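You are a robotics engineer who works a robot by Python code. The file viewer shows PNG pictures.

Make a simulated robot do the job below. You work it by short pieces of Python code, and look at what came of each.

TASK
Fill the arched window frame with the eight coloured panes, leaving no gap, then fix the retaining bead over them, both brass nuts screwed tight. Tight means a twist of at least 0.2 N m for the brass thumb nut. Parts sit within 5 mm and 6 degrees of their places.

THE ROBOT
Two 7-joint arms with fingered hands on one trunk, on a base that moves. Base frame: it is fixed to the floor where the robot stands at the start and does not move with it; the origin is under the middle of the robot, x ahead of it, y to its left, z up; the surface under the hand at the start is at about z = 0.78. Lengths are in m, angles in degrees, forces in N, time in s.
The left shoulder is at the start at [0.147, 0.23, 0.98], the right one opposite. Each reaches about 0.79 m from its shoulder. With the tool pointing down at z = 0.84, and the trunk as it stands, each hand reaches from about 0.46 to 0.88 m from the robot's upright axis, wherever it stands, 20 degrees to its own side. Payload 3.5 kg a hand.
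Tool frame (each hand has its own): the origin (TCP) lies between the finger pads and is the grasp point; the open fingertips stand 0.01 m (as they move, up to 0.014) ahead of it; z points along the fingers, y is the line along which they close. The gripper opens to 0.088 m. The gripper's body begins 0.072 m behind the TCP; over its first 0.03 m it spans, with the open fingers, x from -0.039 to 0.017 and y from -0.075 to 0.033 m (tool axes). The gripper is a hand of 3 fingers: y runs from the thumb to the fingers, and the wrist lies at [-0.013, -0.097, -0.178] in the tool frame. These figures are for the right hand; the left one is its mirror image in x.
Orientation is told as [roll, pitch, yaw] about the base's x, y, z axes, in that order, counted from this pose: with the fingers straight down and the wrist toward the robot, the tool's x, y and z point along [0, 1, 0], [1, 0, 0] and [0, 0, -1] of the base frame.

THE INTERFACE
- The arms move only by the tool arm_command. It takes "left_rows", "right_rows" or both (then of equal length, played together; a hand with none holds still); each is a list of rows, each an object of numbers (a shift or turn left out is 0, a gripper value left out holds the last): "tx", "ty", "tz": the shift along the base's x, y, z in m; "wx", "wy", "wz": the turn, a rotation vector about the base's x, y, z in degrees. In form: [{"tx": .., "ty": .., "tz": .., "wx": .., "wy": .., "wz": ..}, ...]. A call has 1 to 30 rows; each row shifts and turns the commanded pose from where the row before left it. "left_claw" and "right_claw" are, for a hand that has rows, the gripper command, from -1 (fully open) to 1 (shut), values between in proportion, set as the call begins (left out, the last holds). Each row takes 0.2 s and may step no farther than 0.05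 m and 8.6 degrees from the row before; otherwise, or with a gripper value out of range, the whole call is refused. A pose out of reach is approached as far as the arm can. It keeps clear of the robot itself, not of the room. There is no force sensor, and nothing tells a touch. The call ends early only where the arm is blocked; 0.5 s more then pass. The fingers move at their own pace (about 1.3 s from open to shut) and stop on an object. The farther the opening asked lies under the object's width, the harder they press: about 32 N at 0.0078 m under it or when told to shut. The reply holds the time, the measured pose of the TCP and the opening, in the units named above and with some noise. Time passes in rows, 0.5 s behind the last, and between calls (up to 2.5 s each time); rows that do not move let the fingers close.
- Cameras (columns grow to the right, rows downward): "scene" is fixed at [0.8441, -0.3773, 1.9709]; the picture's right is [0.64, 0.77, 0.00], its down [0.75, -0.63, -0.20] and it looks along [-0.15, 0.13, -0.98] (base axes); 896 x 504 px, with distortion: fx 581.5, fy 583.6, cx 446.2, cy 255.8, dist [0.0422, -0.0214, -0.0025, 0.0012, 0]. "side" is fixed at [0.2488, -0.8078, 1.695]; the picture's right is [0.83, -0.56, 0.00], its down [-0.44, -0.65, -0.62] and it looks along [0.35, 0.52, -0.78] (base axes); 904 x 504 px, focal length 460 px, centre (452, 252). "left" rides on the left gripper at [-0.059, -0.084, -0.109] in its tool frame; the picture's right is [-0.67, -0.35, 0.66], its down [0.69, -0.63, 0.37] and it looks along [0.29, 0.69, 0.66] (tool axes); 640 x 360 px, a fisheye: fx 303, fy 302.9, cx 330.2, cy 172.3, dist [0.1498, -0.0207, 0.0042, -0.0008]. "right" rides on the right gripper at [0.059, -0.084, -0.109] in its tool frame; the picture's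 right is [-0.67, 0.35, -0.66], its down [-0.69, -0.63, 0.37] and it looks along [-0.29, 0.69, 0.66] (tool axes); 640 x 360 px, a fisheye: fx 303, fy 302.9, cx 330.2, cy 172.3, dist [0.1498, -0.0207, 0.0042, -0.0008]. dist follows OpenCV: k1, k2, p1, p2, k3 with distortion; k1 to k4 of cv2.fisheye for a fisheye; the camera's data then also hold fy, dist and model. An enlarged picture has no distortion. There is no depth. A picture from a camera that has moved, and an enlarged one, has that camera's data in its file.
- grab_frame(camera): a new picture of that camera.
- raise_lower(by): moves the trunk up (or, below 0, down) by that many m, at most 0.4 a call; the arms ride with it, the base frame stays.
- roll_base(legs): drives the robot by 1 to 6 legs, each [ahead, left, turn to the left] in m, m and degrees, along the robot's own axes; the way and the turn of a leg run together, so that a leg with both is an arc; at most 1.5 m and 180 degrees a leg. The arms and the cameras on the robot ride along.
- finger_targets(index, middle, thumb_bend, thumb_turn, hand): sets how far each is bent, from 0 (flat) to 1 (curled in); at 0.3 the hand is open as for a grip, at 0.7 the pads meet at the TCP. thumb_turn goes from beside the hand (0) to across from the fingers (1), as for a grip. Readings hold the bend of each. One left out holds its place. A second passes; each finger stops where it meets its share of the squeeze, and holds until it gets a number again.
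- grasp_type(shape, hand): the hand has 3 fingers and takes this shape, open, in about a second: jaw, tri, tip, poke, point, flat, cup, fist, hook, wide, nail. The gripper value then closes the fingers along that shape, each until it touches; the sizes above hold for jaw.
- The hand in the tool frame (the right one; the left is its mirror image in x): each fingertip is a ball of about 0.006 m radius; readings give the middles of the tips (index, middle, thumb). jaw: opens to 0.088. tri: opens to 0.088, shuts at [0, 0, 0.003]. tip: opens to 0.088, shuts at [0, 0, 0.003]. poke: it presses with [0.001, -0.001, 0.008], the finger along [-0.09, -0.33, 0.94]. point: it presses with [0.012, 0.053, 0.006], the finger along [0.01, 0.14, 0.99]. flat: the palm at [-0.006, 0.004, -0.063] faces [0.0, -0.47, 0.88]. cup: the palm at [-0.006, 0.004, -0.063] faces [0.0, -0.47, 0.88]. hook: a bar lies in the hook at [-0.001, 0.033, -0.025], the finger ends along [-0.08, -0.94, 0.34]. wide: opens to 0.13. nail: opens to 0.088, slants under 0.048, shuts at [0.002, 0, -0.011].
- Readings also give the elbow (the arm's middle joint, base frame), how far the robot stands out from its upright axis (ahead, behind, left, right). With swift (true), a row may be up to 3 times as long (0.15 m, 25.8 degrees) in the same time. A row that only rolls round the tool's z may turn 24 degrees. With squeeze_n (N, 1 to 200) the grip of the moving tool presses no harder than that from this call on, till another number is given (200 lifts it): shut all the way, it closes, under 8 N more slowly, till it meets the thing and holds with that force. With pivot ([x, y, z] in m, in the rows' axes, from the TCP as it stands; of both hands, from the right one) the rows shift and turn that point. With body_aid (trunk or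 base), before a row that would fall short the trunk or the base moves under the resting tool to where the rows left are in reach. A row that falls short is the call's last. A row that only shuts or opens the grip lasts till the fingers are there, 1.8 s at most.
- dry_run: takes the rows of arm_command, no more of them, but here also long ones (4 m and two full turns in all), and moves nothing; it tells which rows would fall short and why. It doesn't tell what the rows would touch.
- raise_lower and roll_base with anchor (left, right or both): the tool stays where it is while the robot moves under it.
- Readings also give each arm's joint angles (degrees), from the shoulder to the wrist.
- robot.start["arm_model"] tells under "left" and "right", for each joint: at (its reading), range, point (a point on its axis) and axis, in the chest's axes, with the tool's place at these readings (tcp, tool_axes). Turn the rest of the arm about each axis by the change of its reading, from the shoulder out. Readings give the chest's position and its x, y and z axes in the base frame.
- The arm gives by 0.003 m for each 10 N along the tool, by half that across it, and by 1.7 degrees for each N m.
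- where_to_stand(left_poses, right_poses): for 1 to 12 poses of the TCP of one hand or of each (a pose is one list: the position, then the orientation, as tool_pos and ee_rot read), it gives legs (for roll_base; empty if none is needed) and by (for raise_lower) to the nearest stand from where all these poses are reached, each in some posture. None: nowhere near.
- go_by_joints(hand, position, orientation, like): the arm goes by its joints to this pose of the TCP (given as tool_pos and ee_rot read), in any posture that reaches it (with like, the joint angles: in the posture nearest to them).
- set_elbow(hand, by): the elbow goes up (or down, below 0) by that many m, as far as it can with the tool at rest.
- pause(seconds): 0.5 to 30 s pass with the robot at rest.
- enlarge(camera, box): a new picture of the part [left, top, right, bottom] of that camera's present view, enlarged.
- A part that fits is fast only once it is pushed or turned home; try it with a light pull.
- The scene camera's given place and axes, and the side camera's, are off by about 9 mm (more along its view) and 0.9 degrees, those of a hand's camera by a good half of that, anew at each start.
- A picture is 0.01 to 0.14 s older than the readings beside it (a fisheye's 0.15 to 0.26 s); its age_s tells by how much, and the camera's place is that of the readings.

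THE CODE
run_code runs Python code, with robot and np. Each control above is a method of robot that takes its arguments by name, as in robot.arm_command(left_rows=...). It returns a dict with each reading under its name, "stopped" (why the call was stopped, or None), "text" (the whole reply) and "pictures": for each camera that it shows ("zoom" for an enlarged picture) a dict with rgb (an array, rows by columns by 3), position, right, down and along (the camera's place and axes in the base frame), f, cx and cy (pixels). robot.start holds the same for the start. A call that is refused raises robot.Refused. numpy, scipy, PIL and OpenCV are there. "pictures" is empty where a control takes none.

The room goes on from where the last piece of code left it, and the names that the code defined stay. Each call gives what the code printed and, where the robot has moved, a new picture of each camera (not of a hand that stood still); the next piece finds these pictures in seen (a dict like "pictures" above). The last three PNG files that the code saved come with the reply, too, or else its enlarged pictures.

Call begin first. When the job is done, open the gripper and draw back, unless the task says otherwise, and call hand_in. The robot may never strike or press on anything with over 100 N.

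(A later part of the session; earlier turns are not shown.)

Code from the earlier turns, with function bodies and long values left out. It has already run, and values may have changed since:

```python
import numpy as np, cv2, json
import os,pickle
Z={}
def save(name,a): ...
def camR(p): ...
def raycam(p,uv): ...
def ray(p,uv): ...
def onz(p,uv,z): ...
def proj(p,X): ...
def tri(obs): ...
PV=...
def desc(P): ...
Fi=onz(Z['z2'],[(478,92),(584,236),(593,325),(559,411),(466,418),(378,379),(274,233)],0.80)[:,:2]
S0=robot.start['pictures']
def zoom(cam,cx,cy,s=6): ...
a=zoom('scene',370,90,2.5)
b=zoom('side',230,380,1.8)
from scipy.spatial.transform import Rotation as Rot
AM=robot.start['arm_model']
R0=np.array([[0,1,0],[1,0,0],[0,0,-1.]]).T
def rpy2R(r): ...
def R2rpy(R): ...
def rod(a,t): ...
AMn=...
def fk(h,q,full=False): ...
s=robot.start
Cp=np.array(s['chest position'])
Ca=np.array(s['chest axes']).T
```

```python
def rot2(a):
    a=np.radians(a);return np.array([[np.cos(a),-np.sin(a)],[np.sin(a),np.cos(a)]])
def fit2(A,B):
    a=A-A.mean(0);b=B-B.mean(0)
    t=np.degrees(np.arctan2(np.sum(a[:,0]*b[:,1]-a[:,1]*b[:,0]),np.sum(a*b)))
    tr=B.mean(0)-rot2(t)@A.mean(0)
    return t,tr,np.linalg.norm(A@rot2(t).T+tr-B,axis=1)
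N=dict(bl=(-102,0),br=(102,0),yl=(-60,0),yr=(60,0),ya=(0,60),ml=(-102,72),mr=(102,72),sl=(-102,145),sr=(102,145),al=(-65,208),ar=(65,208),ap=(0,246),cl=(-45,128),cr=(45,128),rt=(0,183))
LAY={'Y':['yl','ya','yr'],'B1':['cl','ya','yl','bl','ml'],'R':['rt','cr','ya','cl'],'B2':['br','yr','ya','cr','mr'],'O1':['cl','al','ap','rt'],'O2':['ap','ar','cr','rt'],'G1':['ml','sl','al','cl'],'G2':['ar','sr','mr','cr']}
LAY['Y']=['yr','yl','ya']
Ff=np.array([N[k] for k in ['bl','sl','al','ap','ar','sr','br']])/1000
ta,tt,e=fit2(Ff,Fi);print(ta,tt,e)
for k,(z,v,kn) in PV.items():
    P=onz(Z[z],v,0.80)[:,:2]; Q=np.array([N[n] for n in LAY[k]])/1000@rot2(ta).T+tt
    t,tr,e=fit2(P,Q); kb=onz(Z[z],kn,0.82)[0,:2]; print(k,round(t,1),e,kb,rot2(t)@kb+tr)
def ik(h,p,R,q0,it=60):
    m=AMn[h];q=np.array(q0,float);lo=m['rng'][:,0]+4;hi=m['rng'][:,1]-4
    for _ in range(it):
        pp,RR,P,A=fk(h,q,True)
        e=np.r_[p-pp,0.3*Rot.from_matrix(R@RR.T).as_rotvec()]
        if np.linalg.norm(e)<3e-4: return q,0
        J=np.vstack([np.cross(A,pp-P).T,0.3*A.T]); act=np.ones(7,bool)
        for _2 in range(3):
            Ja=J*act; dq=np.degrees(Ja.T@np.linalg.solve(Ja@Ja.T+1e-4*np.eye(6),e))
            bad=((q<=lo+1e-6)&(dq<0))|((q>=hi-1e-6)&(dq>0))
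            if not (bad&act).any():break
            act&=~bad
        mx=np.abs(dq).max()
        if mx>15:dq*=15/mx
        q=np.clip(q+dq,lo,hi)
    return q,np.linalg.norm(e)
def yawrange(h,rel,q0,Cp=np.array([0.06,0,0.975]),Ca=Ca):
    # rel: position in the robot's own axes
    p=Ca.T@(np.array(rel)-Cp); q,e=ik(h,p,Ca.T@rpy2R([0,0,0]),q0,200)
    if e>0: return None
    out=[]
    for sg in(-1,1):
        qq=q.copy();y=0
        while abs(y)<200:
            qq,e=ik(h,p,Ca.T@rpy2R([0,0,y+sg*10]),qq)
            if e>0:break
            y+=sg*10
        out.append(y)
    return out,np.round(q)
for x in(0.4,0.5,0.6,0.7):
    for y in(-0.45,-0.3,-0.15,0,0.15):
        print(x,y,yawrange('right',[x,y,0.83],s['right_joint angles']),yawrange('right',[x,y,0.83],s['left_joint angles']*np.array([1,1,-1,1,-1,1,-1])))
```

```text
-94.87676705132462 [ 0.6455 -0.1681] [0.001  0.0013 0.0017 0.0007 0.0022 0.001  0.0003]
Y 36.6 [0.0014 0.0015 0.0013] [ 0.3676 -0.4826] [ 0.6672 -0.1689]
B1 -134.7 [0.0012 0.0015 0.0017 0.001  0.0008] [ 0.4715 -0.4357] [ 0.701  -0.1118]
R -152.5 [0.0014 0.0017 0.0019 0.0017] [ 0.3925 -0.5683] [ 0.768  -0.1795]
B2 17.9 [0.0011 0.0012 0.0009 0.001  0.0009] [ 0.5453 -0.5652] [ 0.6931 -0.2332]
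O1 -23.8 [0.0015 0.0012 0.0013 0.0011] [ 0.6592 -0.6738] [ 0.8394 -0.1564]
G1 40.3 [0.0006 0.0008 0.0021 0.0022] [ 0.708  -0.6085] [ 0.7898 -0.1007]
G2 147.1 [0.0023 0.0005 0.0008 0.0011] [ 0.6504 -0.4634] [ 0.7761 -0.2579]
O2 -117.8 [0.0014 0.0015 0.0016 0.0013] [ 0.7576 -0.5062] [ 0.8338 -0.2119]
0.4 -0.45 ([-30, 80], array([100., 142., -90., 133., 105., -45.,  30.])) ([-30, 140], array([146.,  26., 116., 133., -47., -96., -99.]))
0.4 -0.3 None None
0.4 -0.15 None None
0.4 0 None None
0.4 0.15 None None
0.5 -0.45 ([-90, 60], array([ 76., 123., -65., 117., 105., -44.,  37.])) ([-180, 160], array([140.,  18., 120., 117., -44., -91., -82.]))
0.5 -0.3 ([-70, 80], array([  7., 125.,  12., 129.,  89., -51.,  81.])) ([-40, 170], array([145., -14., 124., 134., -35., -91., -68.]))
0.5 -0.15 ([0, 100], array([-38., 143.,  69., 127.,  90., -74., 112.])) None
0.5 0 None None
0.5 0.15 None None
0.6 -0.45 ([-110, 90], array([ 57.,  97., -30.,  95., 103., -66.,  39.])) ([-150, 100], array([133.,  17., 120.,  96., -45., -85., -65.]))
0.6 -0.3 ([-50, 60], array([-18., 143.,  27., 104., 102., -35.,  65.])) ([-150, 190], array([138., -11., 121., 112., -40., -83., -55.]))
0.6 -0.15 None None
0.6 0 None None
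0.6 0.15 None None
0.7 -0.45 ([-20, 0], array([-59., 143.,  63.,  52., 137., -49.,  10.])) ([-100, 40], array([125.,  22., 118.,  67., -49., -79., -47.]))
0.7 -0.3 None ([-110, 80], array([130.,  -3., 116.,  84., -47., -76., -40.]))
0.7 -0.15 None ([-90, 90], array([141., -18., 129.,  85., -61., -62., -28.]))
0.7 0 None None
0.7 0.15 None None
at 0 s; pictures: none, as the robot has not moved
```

```python
rng=np.random.default_rng(0)
Cp0=np.array([0.06,0,0.975])
def allsol(h,rel,yaw,n=25,Cp=Cp0,Ca=Ca):
    p=Ca.T@(np.array(rel)-Cp);out=[]
    for i in range(n):
        q0=rng.uniform(AMn[h]['rng'][:,0],AMn[h]['rng'][:,1])
        q,e=ik(h,p,Ca.T@rpy2R([0,0,yaw]),q0,80)
        if e==0:
            P=fk(h,q,True)[2]; out.append((q,Cp+Ca@P[3]))
    return out
import time;t0=time.time()
for rel in([0.55,-0.15,0.83],[0.65,-0.15,0.83]):
    so=allsol('right',rel,0,40)
    for q,el in sorted(so,key=lambda a:a[0][0]):
        print(rel,np.round(q),np.round(el,2),yawrange('right',rel,q)[0])
print(time.time()-t0)
```

```text
[0.55, -0.15, 0.83] [  68.   37.  -17.  123.  104. -160.  119.] [ 0.37 -0.35  0.81] [-80, 120]
[0.55, -0.15, 0.83] [  72.   46.  -25.  123.   99. -144.  114.] [ 0.37 -0.38  0.84] [-80, 120]
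[0.55, -0.15, 0.83] [  73.   49.  -27.  123.   98. -139.  113.] [ 0.37 -0.39  0.86] [-80, 120]
[0.55, -0.15, 0.83] [  80.   58.  -37.  123.   95. -125.  111.] [ 0.37 -0.42  0.9 ] [-80, 120]
[0.55, -0.15, 0.83] [  80.   58.  -38.  123.   95. -125.  111.] [ 0.37 -0.42  0.9 ] [-80, 120]
[0.55, -0.15, 0.83] [  83.   61.  -43.  124.   94. -119.  111.] [ 0.37 -0.42  0.92] [-80, 120]
[0.55, -0.15, 0.83] [  92.   67.  -55.  124. -156.  108. -139.] [ 0.36 -0.43  0.97] [-200, 40]
[0.55, -0.15, 0.83] [  92.   68.  -55.  124. -156.  108. -139.] [ 0.36 -0.43  0.97] [-200, 40]
[0.55, -0.15, 0.83] [ 102.   71.  -67.  124. -149.   99. -131.] [ 0.36 -0.43  1.  ] [-200, 40]
[0.55, -0.15, 0.83] [106.  72. -72. 124.  91. -95. 110.] [ 0.36 -0.43  1.02] [-80, 120]
[0.55, -0.15, 0.83] [ 146.   69. -122.  124.   85.  -64.  111.] [ 0.34 -0.39  1.14] [-80, 120]
[0.55, -0.15, 0.83] [ 162.   58. -143.  123.   81.  -46.  114.] [ 0.32 -0.34  1.19] [-80, 120]
[0.65, -0.15, 0.83] [  73.    8.    7.   98.   54. -143.   65.] [ 0.38 -0.21  0.78] [-120, 130]
[0.65, -0.15, 0.83] [  74.    6.    9.   98.   51. -143.   63.] [ 0.38 -0.2   0.78] [-120, 130]
[0.65, -0.15, 0.83] [ 74.   3.  11.  98. 117. 142. 129.] [ 0.37 -0.19  0.78] [-70, 80]
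[0.65, -0.15, 0.83] [ 75.   0.  14.  98. 114. 141. 126.] [ 0.37 -0.17  0.79] [-70, 80]
[0.65, -0.15, 0.83] [ 75.  33. -16.  98. 160. 132. 168.] [ 0.39 -0.32  0.83] [-20, 80]
[0.65, -0.15, 0.83] [ 75.  33. -16.  98. 160. 132. 168.] [ 0.39 -0.32  0.83] [-20, 80]
[0.65, -0.15, 0.83] [ 76.  -5.  20.  98. 109. 138. 122.] [ 0.37 -0.15  0.79] [-70, 80]
[0.65, -0.15, 0.83] [  76.   -5.   20.   98.   34. -138.   47.] [ 0.37 -0.14  0.79] [-120, 130]
[0.65, -0.15, 0.83] [  77.   37.  -21.   98.   78. -128.   86.] [ 0.39 -0.33  0.84] [-90, 130]
[0.65, -0.15, 0.83] [  79.  -11.   27.   99.   24. -133.   38.] [ 0.36 -0.12  0.8 ] [-120, 130]
[0.65, -0.15, 0.83] [  79.  -12.   28.   99.   22. -133.   37.] [ 0.36 -0.11  0.8 ] [-120, 130]
[0.65, -0.15, 0.83] [  80.   44.  -29.   99.   81. -121.   88.] [ 0.39 -0.36  0.87] [-90, 130]
[0.65, -0.15, 0.83] [ 81. -15.  32.  99. 103. 130. 117.] [ 0.36 -0.1   0.81] [-70, 80]
[0.65, -0.15, 0.83] [  82.  -16.   34.   99.   13. -128.   28.] [ 0.35 -0.09  0.81] [-120, 130]
[0.65, -0.15, 0.83] [ 85. -19.  39.  99. 101. 125. 116.] [ 0.35 -0.08  0.82] [-70, 80]
[0.65, -0.15, 0.83] [ 106.   63.  -72.  100. -142.   87. -139.] [ 0.39 -0.4   1.  ] [-130, 30]
[0.65, -0.15, 0.83] [ 126.   64. -100.  100.   90.  -69.   91.] [ 0.38 -0.38  1.07] [-90, 130]
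[0.65, -0.15, 0.83] [ 132.   63. -108.  100.   91.  -63.   91.] [ 0.38 -0.37  1.09] [-90, 130]
[0.65, -0.15, 0.83] [ 137.   61. -116.  100.   92.  -58.   91.] [ 0.37 -0.36  1.11] [-90, 130]
[0.65, -0.15, 0.83] [ 137.   61. -117.  100.   92.  -58.   91.] [ 0.37 -0.36  1.11] [-90, 130]
[0.65, -0.15, 0.83] [ 142.   59. -124.   99.   93.  -52.   91.] [ 0.37 -0.35  1.13] [-90, 130]
[0.65, -0.15, 0.83] [ 152.   51. -140.   99. -104.   39. -111.] [ 0.36 -0.31  1.16] [-130, 30]
[0.65, -0.15, 0.83] [ 153.   50. -142.   99. -102.   36. -110.] [ 0.36 -0.3   1.17] [-130, 30]
[0.65, -0.15, 0.83] [ 153.   49. -143.   99. -101.   36. -110.] [ 0.36 -0.3   1.17] [-130, 30]
[0.65, -0.15, 0.83] [153. -18. 143.  99. -63. -55. -40.] [ 0.32 -0.01  1.08] [0, 130]
[0.65, -0.15, 0.83] [ 153.   49. -143.   99. -101.   36. -110.] [ 0.36 -0.3   1.17] [-130, 30]
11.425828456878662
at 0 s; pictures: none, as the robot has not moved
```

```python
print(onz(S0['scene'],[(67,50),(67,70)],0.03))
print(onz(S0['side'],[(205,205),(110,265),(232,100)],0.0), onz(S0['side'],[(0,180),(165,20)],0.9))
U=np.array([np.cos(np.radians(-24.3)),np.sin(np.radians(-24.3))]);Wv=np.array([-U[1],U[0]])
def state():
    global ST
    ST=robot.pause(seconds=0.5); return ST
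r=robot.roll_base(legs=[[0.06,-0.03,-24.3]]); print(r['text'])
```

```text
[[-0.9199 -0.6858  0.03  ]
 [-0.8541 -0.7287  0.03  ]]
[[ 0.1245  1.2757 -0.    ]
 [-0.3469  1.1292  0.    ]
 [ 0.5306  2.1293  0.    ]] [[-0.2141  0.548   0.9   ]
 [ 0.3355  1.2191  0.9   ]]
time: 1.8
left_tool_pos: [0.486, -0.2094, 1.0126]
left_ee_rot: [0.1, -0.2, -24.7]
left_gripper_width: 0.0876
left_shape: jaw
left_bend: [0.3, 0.3, 0.3, 0.97]
left_fingertips: [[-0.0047, 0.0487, 0.0023], [0.0087, 0.0505, 0.0035], [-0.0003, -0.0498, 0.0014]]
left_joint angles: [144.7, 56.4, -76.1, 115.3, 130.1, -113.7, 128.3]
left_elbow: [0.5256, 0.0989, 1.1554]
right_tool_pos: [0.2719, -0.4853, 1.1094]
right_ee_rot: [0.2, -0.2, -24.8]
right_gripper_width: 0.0875
right_shape: jaw
right_bend: [0.3, 0.3, 0.3, 0.97]
right_fingertips: [[0.0047, 0.0495, 0.0018], [-0.0085, 0.0499, 0.0034], [-0.0002, -0.0494, 0.0013]]
right_joint angles: [65.6, 145.3, -5.4, 112.8, 161.3, -89.5, 54.2]
right_elbow: [-0.0698, -0.4626, 1.1728]
trunk travel left (down, up): [-0.065, 0.39]
robot x, y, heading: [0.0512, -0.0416, -24.7]
stands out: [0.527, 0.264, 0.385, 0.512]
chest position: [0.1164, -0.074, 0.9701]
chest axes: [[0.8424, -0.3894, -0.3725], [0.4197, 0.9077, 0.0001], [0.3381, -0.1564, 0.928]]
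at 2 s; pictures: scene, right, left, side
```

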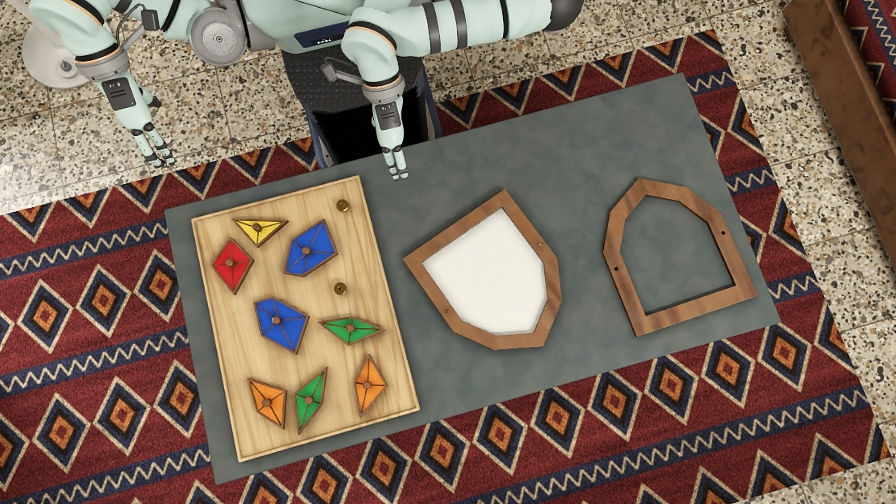

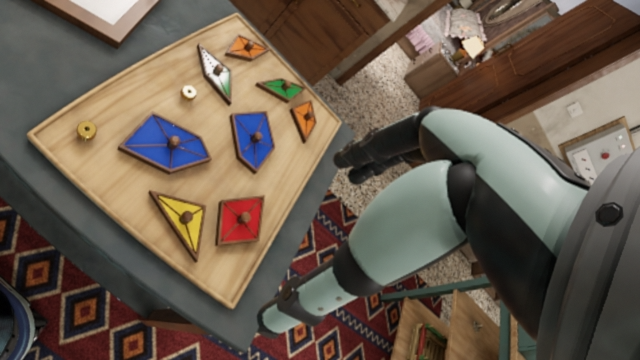

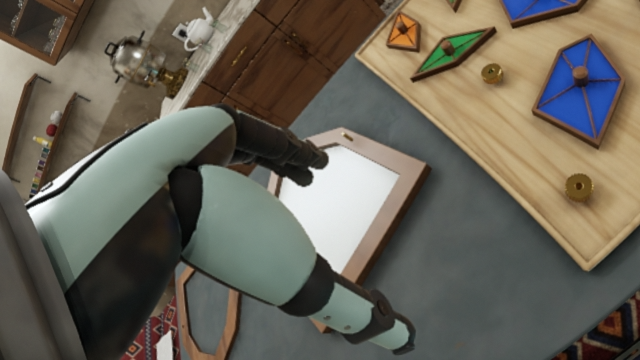

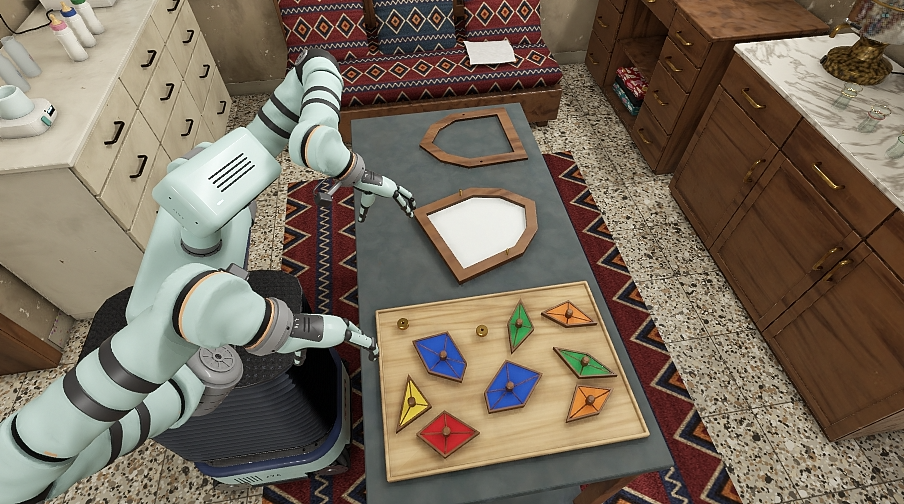

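```python
ST=r
def upd(r):
    global ST
    ST=r
    if r.get('stopped'): print('STOPPED',r['stopped'])
    return r
def pose(h,s=None):
    s=s or ST
    return np.array(s[h+'_tool_pos']),rpy2R(s[h+'_ee_rot'])
def mkrows(dp,rv,step=0.03,astep=6,n=None):
    dp=np.array(dp,float);rv=np.array(rv,float)
    n=n or max(1,int(np.ceil(max(np.linalg.norm(dp)/step,np.linalg.norm(rv)/astep))))
    return [dict(tx=dp[0]/n,ty=dp[1]/n,tz=dp[2]/n,wx=rv[0]/n,wy=rv[1]/n,wz=rv[2]/n) for _ in range(n)]
def run(h,rows,**kw):
    for i in range(0,len(rows),30):
        r=upd(robot.arm_command(**{h+'_rows':[{k:float(v) for k,v in x.items()} for x in rows[i:i+30]]},**kw))
        if r['stopped'] or 'short' in r['text']: print(r['text'].split('time:')[0]); break
    return r
def delta(h,p=None,rpy=None,R=None,yawdir=None):
    p0,Ra=pose(h)
    if rpy is not None: R=rpy2R(rpy)
    dp=np.zeros(3) if p is None else np.array(p)-p0
    rv=np.zeros(3) if R is None else Rot.from_matrix(R@Ra.T).as_rotvec(degrees=True)
    return dp,rv
def goto(h,p=None,rpy=None,R=None,step=0.03,astep=6,check=True,**kw):
    dp,rv=delta(h,p,rpy,R); rows=mkrows(dp,rv,step,astep)
    if check:
        t=robot.dry_run(**{h+'_rows':[{k:float(v) for k,v in x.items()} for x in mkrows(dp,rv,n=min(len(rows),30))]})['text']
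        if 'fall short' in t: print('DRY:',t); return None
    return run(h,rows,**kw)
def show(h='right'):
    print(h,ST[h+'_tool_pos'],ST[h+'_ee_rot'],'w',ST[h+'_gripper_width'],'q',ST[h+'_joint angles'],'el',ST[h+'_elbow'],'base',ST['robot x, y, heading'],'t',ST['time'])
def rel2base(v):
    x,y,a=ST['robot x, y, heading']; return np.r_[rot2(a)@np.array(v[:2])+[x,y],v[2]]
def base2rel(v):
    x,y,a=ST['robot x, y, heading']; return np.r_[rot2(-a)@(np.array(v[:2])-[x,y]),v[2]]
print(robot.dry_run(left_rows=[dict(tx=0.1,ty=0.3)])['text'])
goto('left',rel2base([0.45,0.36,1.05]),[0,0,-24.7]);show('left')
r=upd(robot.go_by_joints(hand='right',position=list(rel2base([0.55,-0.25,1.02])),orientation=[0,0,-24.7],like=[135,55,-85,110,110,-100,110]));print(r['text'])
```

```text
every row is in reach
left fingertips at the last pose, as now bent (base frame): [[0.63, 0.065, 1.008], [0.637, 0.077, 1.007], [0.542, 0.111, 1.009]]
left [0.6134, 0.0974, 1.0473] [0.1, -0.1, -24.6] w 0.0876 q [132.5, 113.3, -68.2, 116.1, 136.8, -109.5, 70.8] el [0.4294, 0.3521, 1.0664] base [0.0511, -0.0415, -24.7] t 5.2
time: 7.7
left_tool_pos: [0.6134, 0.0978, 1.0474]
left_ee_rot: [0.1, -0.2, -24.6]
left_gripper_width: 0.0876
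left_shape: jaw
left_bend: [0.3, 0.3, 0.3, 0.97]
left_fingertips: [[-0.0047, 0.0487, 0.0023], [0.0087, 0.0505, 0.0035], [-0.0003, -0.0498, 0.0014]]
left_joint angles: [132.2, 113.6, -68.6, 116.5, 136.4, -108.7, 70.4]
left_elbow: [0.4235, 0.3554, 1.0688]
right_tool_pos: [0.4472, -0.4987, 1.0197]
right_ee_rot: [-0.2, -0.2, -24.8]
right_gripper_width: 0.0875
right_shape: jaw
right_bend: [0.3, 0.3, 0.3, 0.97]
right_fingertips: [[0.0047, 0.0495, 0.0018], [-0.0085, 0.0499, 0.0034], [-0.0002, -0.0494, 0.0013]]
right_joint angles: [121.3, 86.9, -62.3, 109.6, 122.1, -107.1, 86.2]
right_elbow: [0.1305, -0.5984, 1.0784]
trunk travel left (down, up): [-0.065, 0.39]
robot x, y, heading: [0.0511, -0.0415, -24.7]
stands out: [0.613, 0.264, 0.59, 0.534]
chest position: [0.1172, -0.0728, 0.9719]
chest axes: [[0.8437, -0.3892, -0.3698], [0.4188, 0.9081, -0.0002], [0.3359, -0.1547, 0.9291]]
at 8 s; pictures: scene, right, left, side
```

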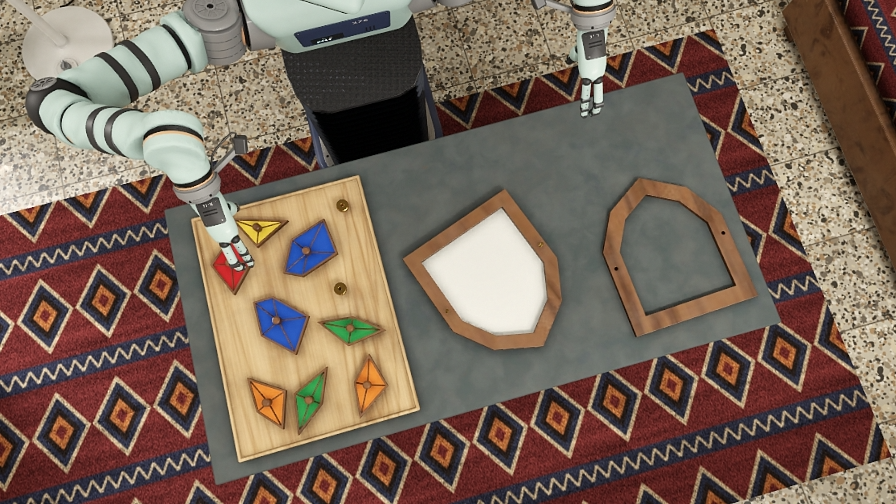

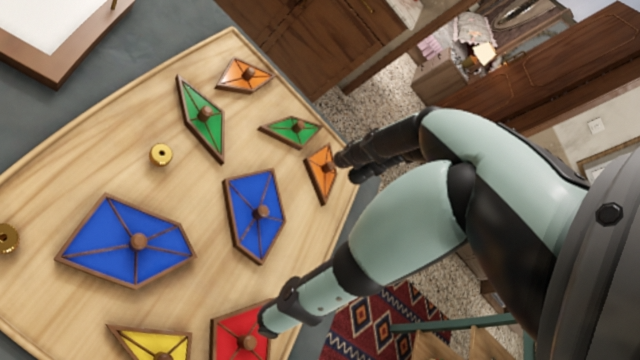

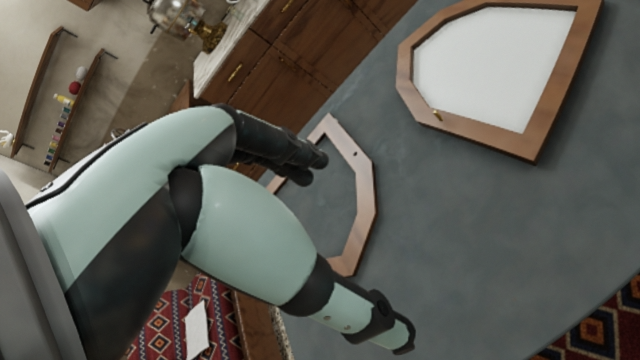

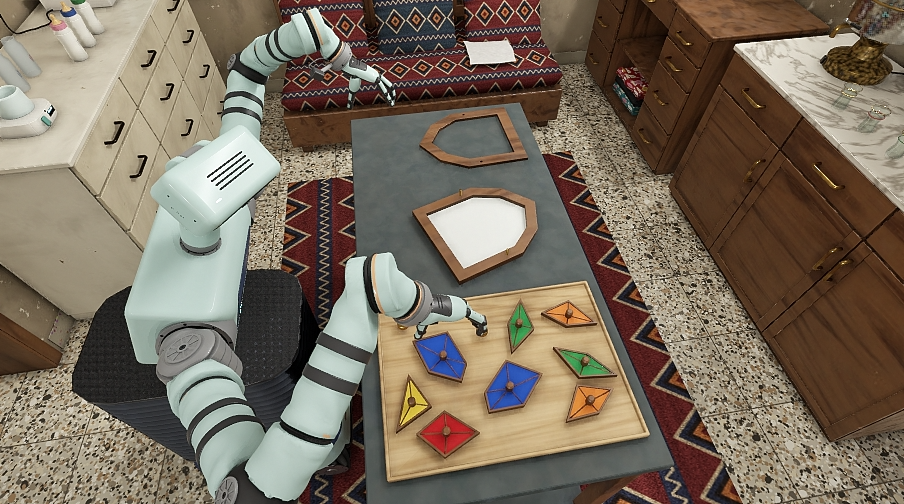

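```python
r=upd(robot.roll_base(legs=[[0.08,0.10,0.4]])); show()
r=upd(robot.pause(seconds=1))
g=robot.grab_frame(camera='right'); p=g['pictures']['right']; print(g.keys()); print({a:b for a,b in p.items() if a!='rgb'})
a=zoom('right',160,180,2); print({k:b for k,b in a.items() if k!='rgb'},a['rgb'].shape)
b=zoom('right',160,180,4); print({k:b for k,b in b.items() if k!='rgb'},b['rgb'].shape)
save('a.png',a['rgb']);save('b.png',b['rgb'])
for i in range(5):
    r=upd(robot.pause(seconds=0.5)); print(r['right_tool_pos'],r['right_ee_rot'],r['robot x, y, heading'])
```

```text
right [0.5689, -0.4382, 1.0185] [-0.2, 0.1, -24.1] w 0.0875 q [122.6, 89.0, -61.8, 112.7, 123.7, -107.9, 88.1] el [0.2376, -0.5372, 1.082] base [0.166, 0.017, -24.1] t 9.4
dict_keys(['stopped', 'text', 'taken', 'pictures'])
{'position': array([ 0.5135, -0.3504,  1.1281]), 'right': array([ 0.0419, -0.7513,  0.6586]), 'down': array([-0.8542, -0.3689, -0.3665]), 'along': array([ 0.5183, -0.5472, -0.6572]), 'f': 303.0, 'cx': 330.2, 'cy': 172.3, 'fy': 302.9, 'dist': array([ 0.1498, -0.0207,  0.0042, -0.0008]), 'model': 'fisheye', 'age_s': 0.19}
{'position': array([ 0.5135, -0.3504,  1.1281]), 'right': array([ 0.0419, -0.7513,  0.6586]), 'down': array([-0.8542, -0.3689, -0.3665]), 'along': array([ 0.5183, -0.5472, -0.6572]), 'f': 435.5, 'cx': 654.4, 'cy': 303.8, 'age_s': 0.19, 'cam': 'right'} (640, 640, 3)
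{'position': array([ 0.5135, -0.3504,  1.1281]), 'right': array([ 0.0419, -0.7513,  0.6586]), 'down': array([-0.8542, -0.3689, -0.3665]), 'along': array([ 0.5183, -0.5472, -0.6572]), 'f': 966.6, 'cx': 932.6, 'cy': 290.9, 'age_s': 0.19, 'cam': 'right'} (640, 640, 3)
[0.566, -0.4373, 1.0199] [-0.1, 0.0, -24.1] [0.1642, 0.0135, -24.1]
[0.566, -0.4373, 1.0199] [-0.1, 0.0, -24.1] [0.1642, 0.0135, -24.1]
[0.566, -0.4373, 1.0199] [-0.1, 0.0, -24.1] [0.1642, 0.0135, -24.1]
[0.566, -0.4373, 1.0199] [-0.1, 0.0, -24.1] [0.1642, 0.0135, -24.1]
[0.566, -0.4373, 1.0199] [-0.1, 0.0, -24.1] [0.1642, 0.0135, -24.1]
at 13 s; pictures: scene, right, left, side, a.png, b.png
```

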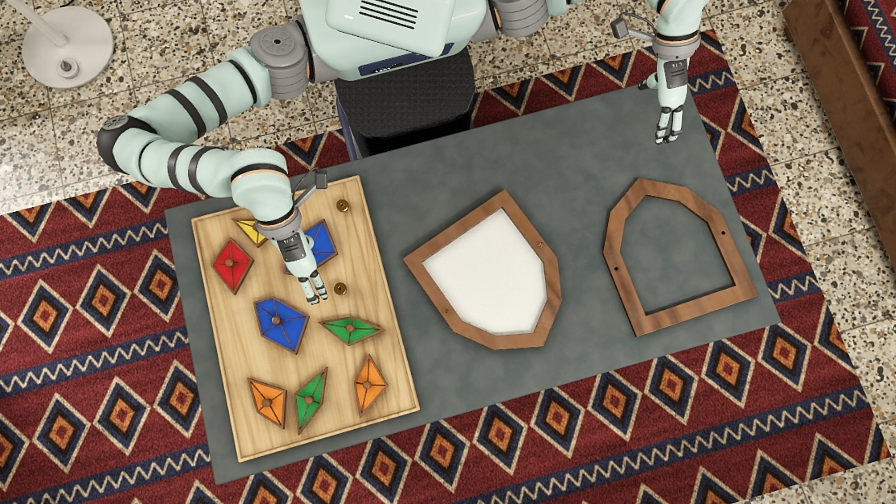

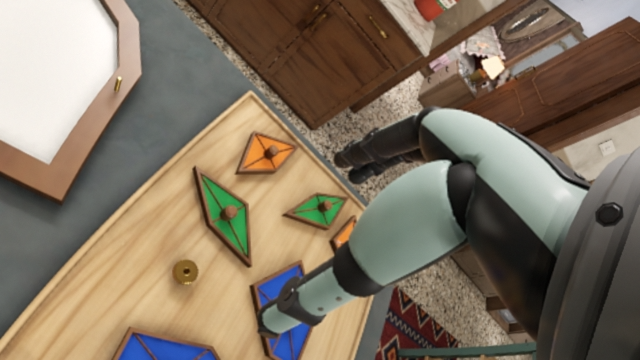

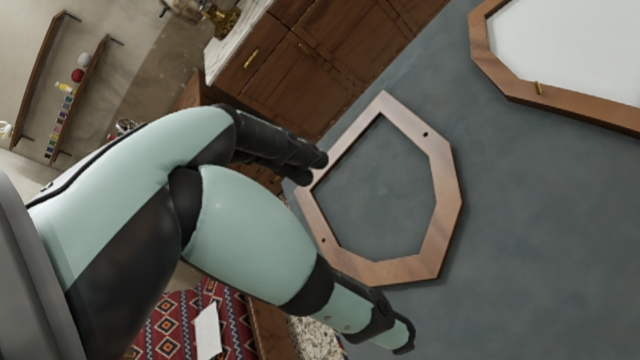

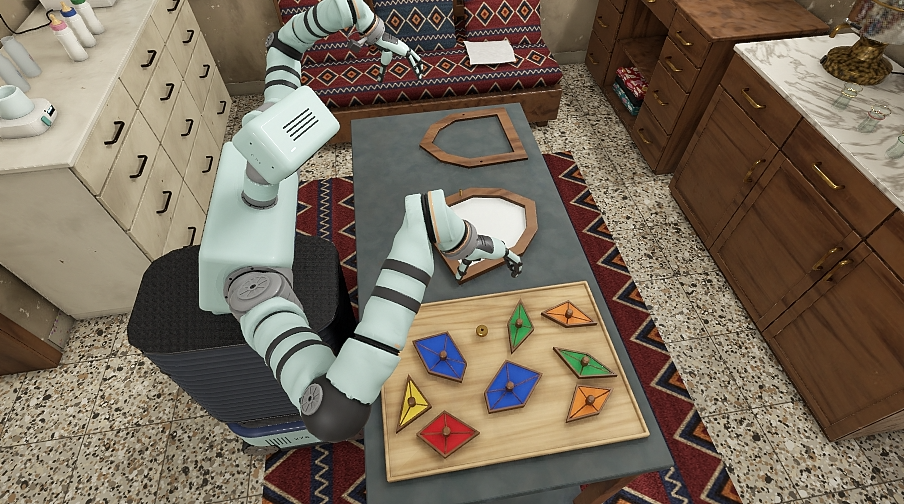

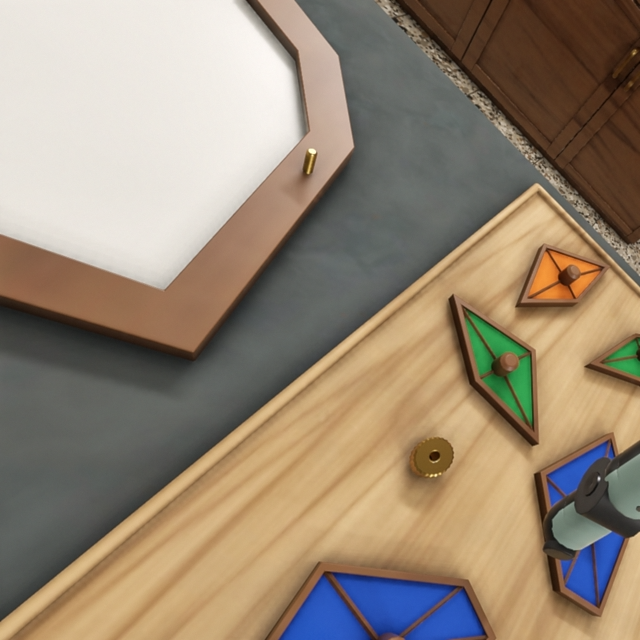

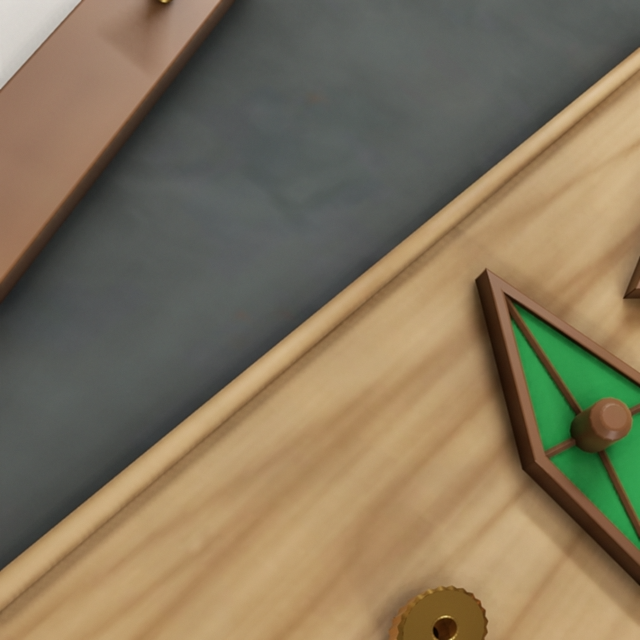

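```python
CAL=[]
def snap(h,tiles=((160,180,2),(260,200,3.2)),wait=0.6):
    r=upd(robot.pause(seconds=wait))
    v=dict(hand=h,st={k:x for k,x in r.items() if k not in('pictures','text')},pics=[zoom(h,*t) for t in tiles])
    return v
def rpyrel(y,roll=0,pitch=0): return [roll,pitch,y+ST['robot x, y, heading'][2]]
poses=[([0.55,-0.25,0.93],0),([0.50,-0.30,0.95],-40),([0.58,-0.2,0.95],-70),([0.62,-0.05,0.97],-60),([0.60,-0.05,0.95],-20),([0.55,-0.0,0.95],10),([0.55,-0.1,0.93],45),([0.6,-0.2,0.97],80),([0.62,-0.33,0.97],105),([0.55,-0.42,0.95],70),([0.48,-0.42,0.97],30)]
for rel,y in poses:
    r=goto('right',rel2base(rel),rpyrel(y))
    if r is None: continue
    show(); CAL.append(snap('right'))
sheet=np.vstack([np.hstack([cv2.resize(CAL[min(i*4+j,len(CAL)-1)]['pics'][0]['rgb'],(320,320)) for j in range(4)]) for i in range(3)])
save('a.png',sheet)
```

```text
right [0.5624, -0.4392, 0.9289] [-0.1, 0.0, -24.2] w 0.0875 q [109.5, 93.2, -62.7, 123.9, 108.8, -93.4, 88.2] el [0.2203, -0.5495, 1.0522] base [0.1642, 0.0135, -24.1] t 14.7
right [0.4964, -0.4649, 0.9502] [0.4, -0.1, -64.0] w 0.0875 q [124.2, 95.9, -72.9, 129.5, 128.2, -128.8, 143.2] el [0.2027, -0.5406, 1.0777] base [0.1642, 0.0135, -24.1] t 17.2
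right [0.6145, -0.4022, 0.9509] [-0.4, -0.3, -94.2] w 0.0875 q [150.7, 58.6, -111.0, 98.0, 143.8, -128.1, 173.2] el [0.3564, -0.4421, 1.1649] base [0.1642, 0.0135, -24.1] t 19.4
right [0.7129, -0.2857, 0.9698] [0.3, 0.3, -84.2] w 0.0875 q [149.8, 33.1, -107.5, 71.1, 146.0, -125.4, 161.4] el [0.4356, -0.3345, 1.1593] base [0.1642, 0.0135, -24.1] t 22.1
right [0.6886, -0.2773, 0.9519] [-0.3, -0.3, -44.1] w 0.0875 q [138.4, 49.8, -87.9, 98.3, 117.7, -111.1, 132.2] el [0.4096, -0.4243, 1.1261] base [0.1642, 0.0135, -24.1] t 24.6
right [0.6679, -0.2132, 0.9489] [-0.2, 0.4, -14.2] w 0.0875 q [131.1, 50.9, -75.1, 107.3, 111.0, -101.6, 108.9] el [0.4117, -0.4384, 1.101] base [0.1642, 0.0135, -24.1] t 26.7
right [0.6249, -0.3005, 0.9314] [-0.1, -0.2, 21.1] w 0.0875 q [108.0, 71.6, -56.0, 114.8, 115.0, -83.2, 50.9] el [0.3241, -0.5287, 1.0291] base [0.1642, 0.0135, -24.1] t 29.1
right [0.6301, -0.4157, 0.9702] [0.1, -0.3, 56.0] w 0.0875 q [103.6, 70.9, -46.7, 82.1, 151.7, -105.8, -4.1] el [0.3249, -0.5349, 1.0149] base [0.1642, 0.0135, -24.1] t 31.4
DRY: right hand would fall short: row 3, 4, 5 (row 3: joint 5 at its end (1 is at the shoulder); short by 0.01 m and 2.0 degrees; another posture of the arm reaches the last pose; with body_aid the robot looks for a place from which the rows are in reach)
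right fingertips at the last pose, as now bent (base frame): [[0.598, -0.49, 0.968], [0.612, -0.491, 0.967], [0.587, -0.589, 0.969]]
right [0.4954, -0.5952, 0.9502] [0.0, 0.1, 45.9] w 0.0875 q [79.4, 94.3, -32.7, 75.2, 164.2, -115.0, -19.3] el [0.1927, -0.5563, 1.0121] base [0.1642, 0.0134, -24.1] t 34.1
right [0.4304, -0.5658, 0.9702] [-0.1, -0.2, 5.9] w 0.0875 q [71.6, 130.5, -43.2, 106.4, 157.2, -68.5, -8.2] el [0.0639, -0.48, 1.1187] base [0.1642, 0.0135, -24.1] t 36.8
at 37 s; pictures: scene, right, side, a.png
```

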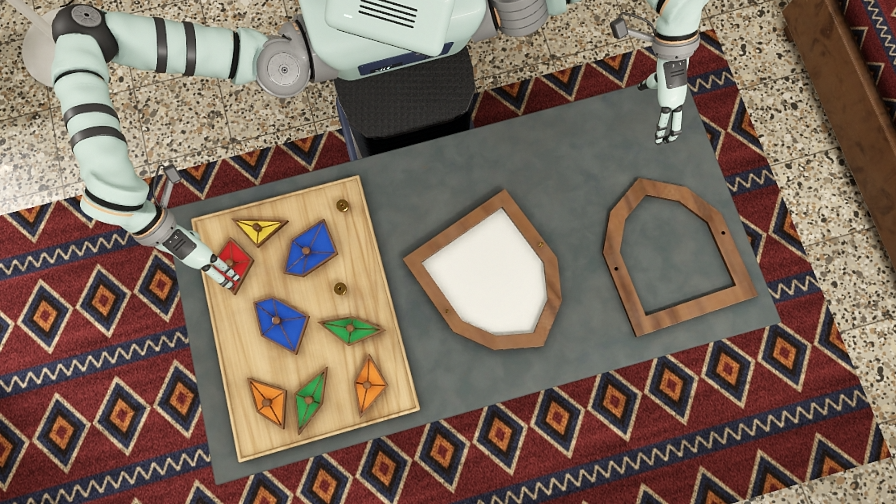

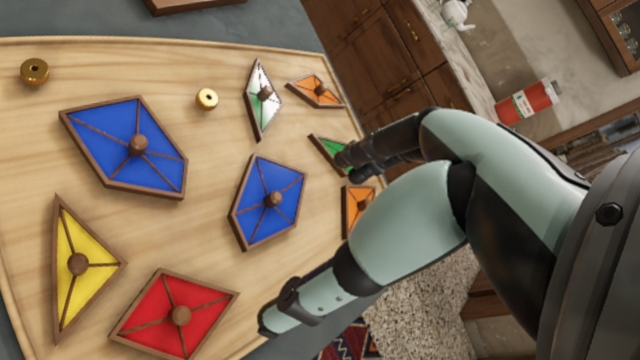

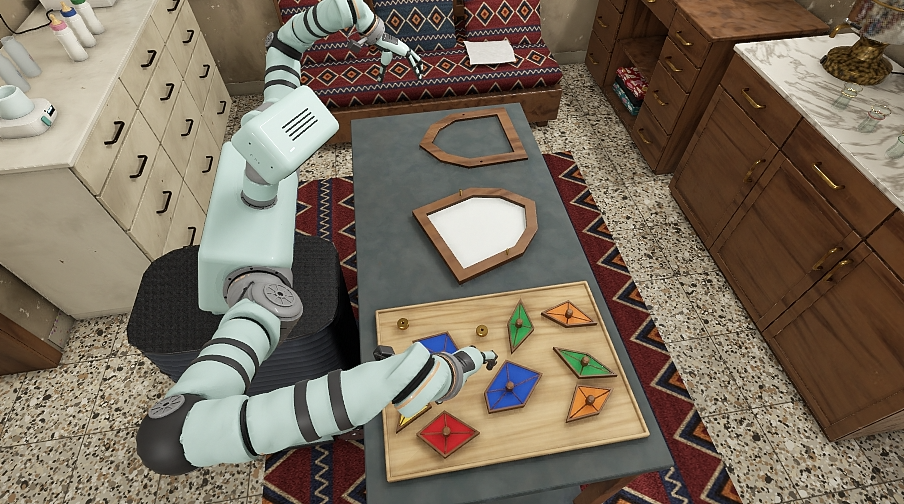

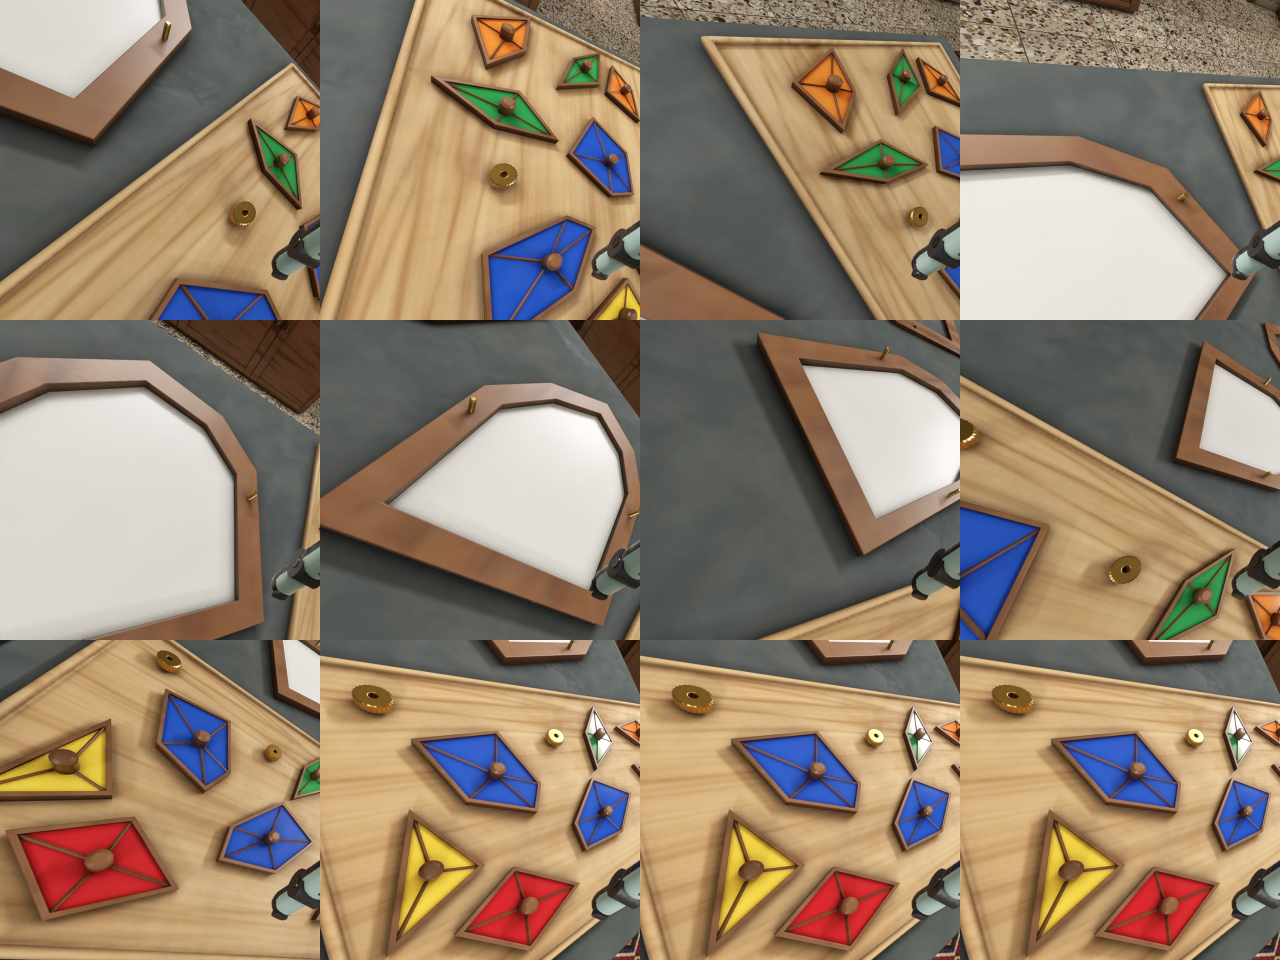

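```python
src=r'''
from scipy.ndimage import map_coordinates, gaussian_filter1d
def feat(rgb,kind):
    a=rgb.astype(np.float32);R,G,B=a[...,0],a[...,1],a[...,2]
    return {'B':lambda:B-R,'G':lambda:G-R,'R':lambda:R-1.6*G,'Y':lambda:G-0.5*B,'O':lambda:R-B,'dark':lambda:-(G+0.5*B),'white':lambda:B,'brown':lambda:R-G+0.5*(R-B),'lum':lambda:(R+G+B)/3}[kind]()
def getfeat(p,kind):
    c=p.setdefault('_f',{})
    if kind not in c: c[kind]=feat(p['rgb'],kind)
    return c[kind]
def offs(P,d):
    # offset a clockwise polygon inward by d
    e=np.roll(P,-1,0)-P;e/=np.linalg.norm(e,axis=1,keepdims=True);n=np.c_[e[:,1],-e[:,0]];n0=np.roll(n,1,0)
    return P+d*(n+n0)/(1+np.sum(n*n0,1))[:,None]
def findedge(p,A,B,Cin,kind,rad,thr=12,trim=0.12,sign=1,ret=False,mask=None):
    # feature falls from the Cin side to the other side
    c=(np.array([A,B])-p['position'])@camR(p).T
    if c[:,2].min()<0.02: return None
    a,b,ci=proj(p,[A,B,Cin]);L=np.linalg.norm(b-a)
    if L<15 or L>6000: return None
    t=(b-a)/L;n=np.array([-t[1],t[0]])
    if n@(ci-a)>0:n=-n
    s=np.arange(trim*L,(1-trim)*L,2.0);pts=a+s[:,None]*t
    H,W=p['rgb'].shape[:2];m=rad+3
    ok=(pts[:,0]>m)&(pts[:,0]<W-m)&(pts[:,1]>m)&(pts[:,1]<H-m)
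    if mask is not None and ok.any():
        ii=np.clip(pts.astype(int),0,[W-1,H-1]);ok&=~mask[ii[:,1],ii[:,0]]
    s=s[ok];pts=pts[ok]
    if len(s)<8:return None
    o=np.arange(-rad-2,rad+2.01,0.25);g=pts[:,None,:]+o[None,:,None]*n
    pr=map_coordinates(getfeat(p,kind),[g[...,1],g[...,0]],order=1)
    d=-sign*gaussian_filter1d(pr,3.0,axis=1,order=1)*4
    d[:,:8]=0;d[:,-8:]=0
    j=d.argmax(1);v=d[np.arange(len(j)),j];ok=(v>thr/2)&(j>8)&(j<len(o)-9)
    if ok.sum()<8:return None
    r=np.arange(len(j))[ok];j=j[ok];s=s[ok]
    oo=o[j]+0.25*0.5*(d[r,j-1]-d[r,j+1])/(d[r,j-1]-2*d[r,j]+d[r,j+1]-1e-9)
    best=None;rg=np.random.default_rng(1)
    for _ in range(40):
        i1,i2=rg.choice(len(s),2,replace=False)
        if abs(s[i1]-s[i2])<6:continue
        k=(oo[i2]-oo[i1])/(s[i2]-s[i1]);inl=np.abs(oo-oo[i1]-k*(s-s[i1]))<0.6
        if best is None or inl.sum()>best.sum():best=inl
    if best is None or best.sum()<max(8,0.35*len(pts)):return None
    k=np.polyfit(s[best],oo[best],1);best=np.abs(oo-np.polyval(k,s))<0.6
    if best.sum()<8:return None
    k=np.polyfit(s[best],oo[best],1);mu,sd=s[best].mean(),s[best].std()
    ss=np.array([mu-sd,mu+sd]);return a+ss[:,None]*t+np.polyval(k,ss)[:,None]*n,int(best.sum())
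def corr(p,x,base=None):
    # x: rotation (deg, camera axes), shift (mm, camera axes)
    q=dict(p);R=camR(p);q['position']=np.array(p['position'])+R.T@x[3:]/1000
    R2=(R.T@Rot.from_rotvec(x[:3],degrees=True).as_matrix()).T
    q['right'],q['down'],q['along']=R2;p.setdefault('_f',{});q['_f']=p['_f'];return q
'''
open('lib1.py','w').write(src);exec(src)
for k in Z:
    Z[k]['cam']='scene' if abs(Z[k]['position'][2]-1.9709)<1e-3 else 'side'
IM=[(Z[k],None) for k in Z if k not in('rb1','rb2','z1')]+[(p,i) for i,v in enumerate(CAL) for p in v['pics']]
M={}
for k,(z,v,kn) in PV.items(): M[k]=onz(Z[z],v,0.80)[:,:2]
M['Fi']=Fi.copy(); M['Fo']=offs(Fi,-0.032)
M['Bi']=onz(Z['z3'],[(365,87),(450,104),(520,158),(589,318),(365,393),(300,231),(313,148)],0.797)[:,:2];M['Bo']=offs(M['Bi'],-0.036)
M['sc']=np.array([0.80,0.010,0.004,0.002,0.803,0.012,0.785,0.797]) # pane top, thick, rim, glass depth, frame top, pocket depth, table, bead top
M['scene']=np.zeros(6);M['side']=np.zeros(6);M['right']=np.zeros(6);M['view']=np.zeros((len(CAL),6))
PN=list(PV)
def cam_of(M,p,vi):
    q=corr(p,M[p['cam']])
    return q if vi is None else corr(q,M['view'][vi])
def polys(M):
    zt,th,wr,dg,zf,dp,z0,zb=M['sc'];o={}
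    for k in PN:
        o[k+'o']=(M[k],zt,zt-th,1);o[k+'i']=(offs(M[k],wr),zt,zt-dg,-1)
    o['Fi']=(M['Fi'],zf,zf-dp,-1);o['Fo']=(M['Fo'],zf,z0,1);o['Bi']=(M['Bi'],zb,z0,-1);o['Bo']=(M['Bo'],zb,z0,1)
    return o
def edge3(po,i,lev):
    P,zt,zb,sg=po;z=zb if lev else zt
    return np.r_[P[i],z],np.r_[P[(i+1)%len(P)],z]
def visedges(po,o):
    P,zt,zb,sg=po;out=[]
    for i in range(len(P)):
        e=P[(i+1)%len(P)]-P[i];nin=np.array([e[1],-e[0]])/np.linalg.norm(e)
        lev=int(-sg*nin@(o[:2]-P[i])>0);A,B=edge3(po,i,lev)
        out.append((i,lev,A,B,(A+B)/2+np.r_[nin,0]*0.003))
    return out
def kind_of(n):
    if n=='Fi':return 'white',1
    if n in('Fo','Bo'):return 'brown',1
    if n=='Bi':return 'brown',-1
    return (n[0],1) if n[-1]=='i' else ('dark',1)
def draw(p,segs,col=(0,255,255)):
    im=p['rgb'].copy()
    for A,B in segs:
        if ((np.array([A,B])-p['position'])@camR(p).T)[:,2].min()<0.02:continue
        u=proj(p,np.linspace(A,B,8))
        if np.abs(u).max()<1e4: cv2.polylines(im,[np.round(u*16).astype(np.int32)],False,col,1,cv2.LINE_AA,4)
    return im
def drawM(M,p,vi):
    q=cam_of(M,p,vi);return draw(q,[(A,B) for n,po in polys(M).items() for i,l,A,B,C in visedges(po,q['position'])])
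save('a.png',np.vstack([np.hstack([drawM(M,CAL[i]['pics'][0],i) for i in ii]) for ii in((1,4),(6,9))]))
save('b.png',np.vstack([drawM(M,Z['s1'],None),drawM(M,Z['s2'],None)]))
```

```text
at 37 s; pictures: a.png, b.png
```

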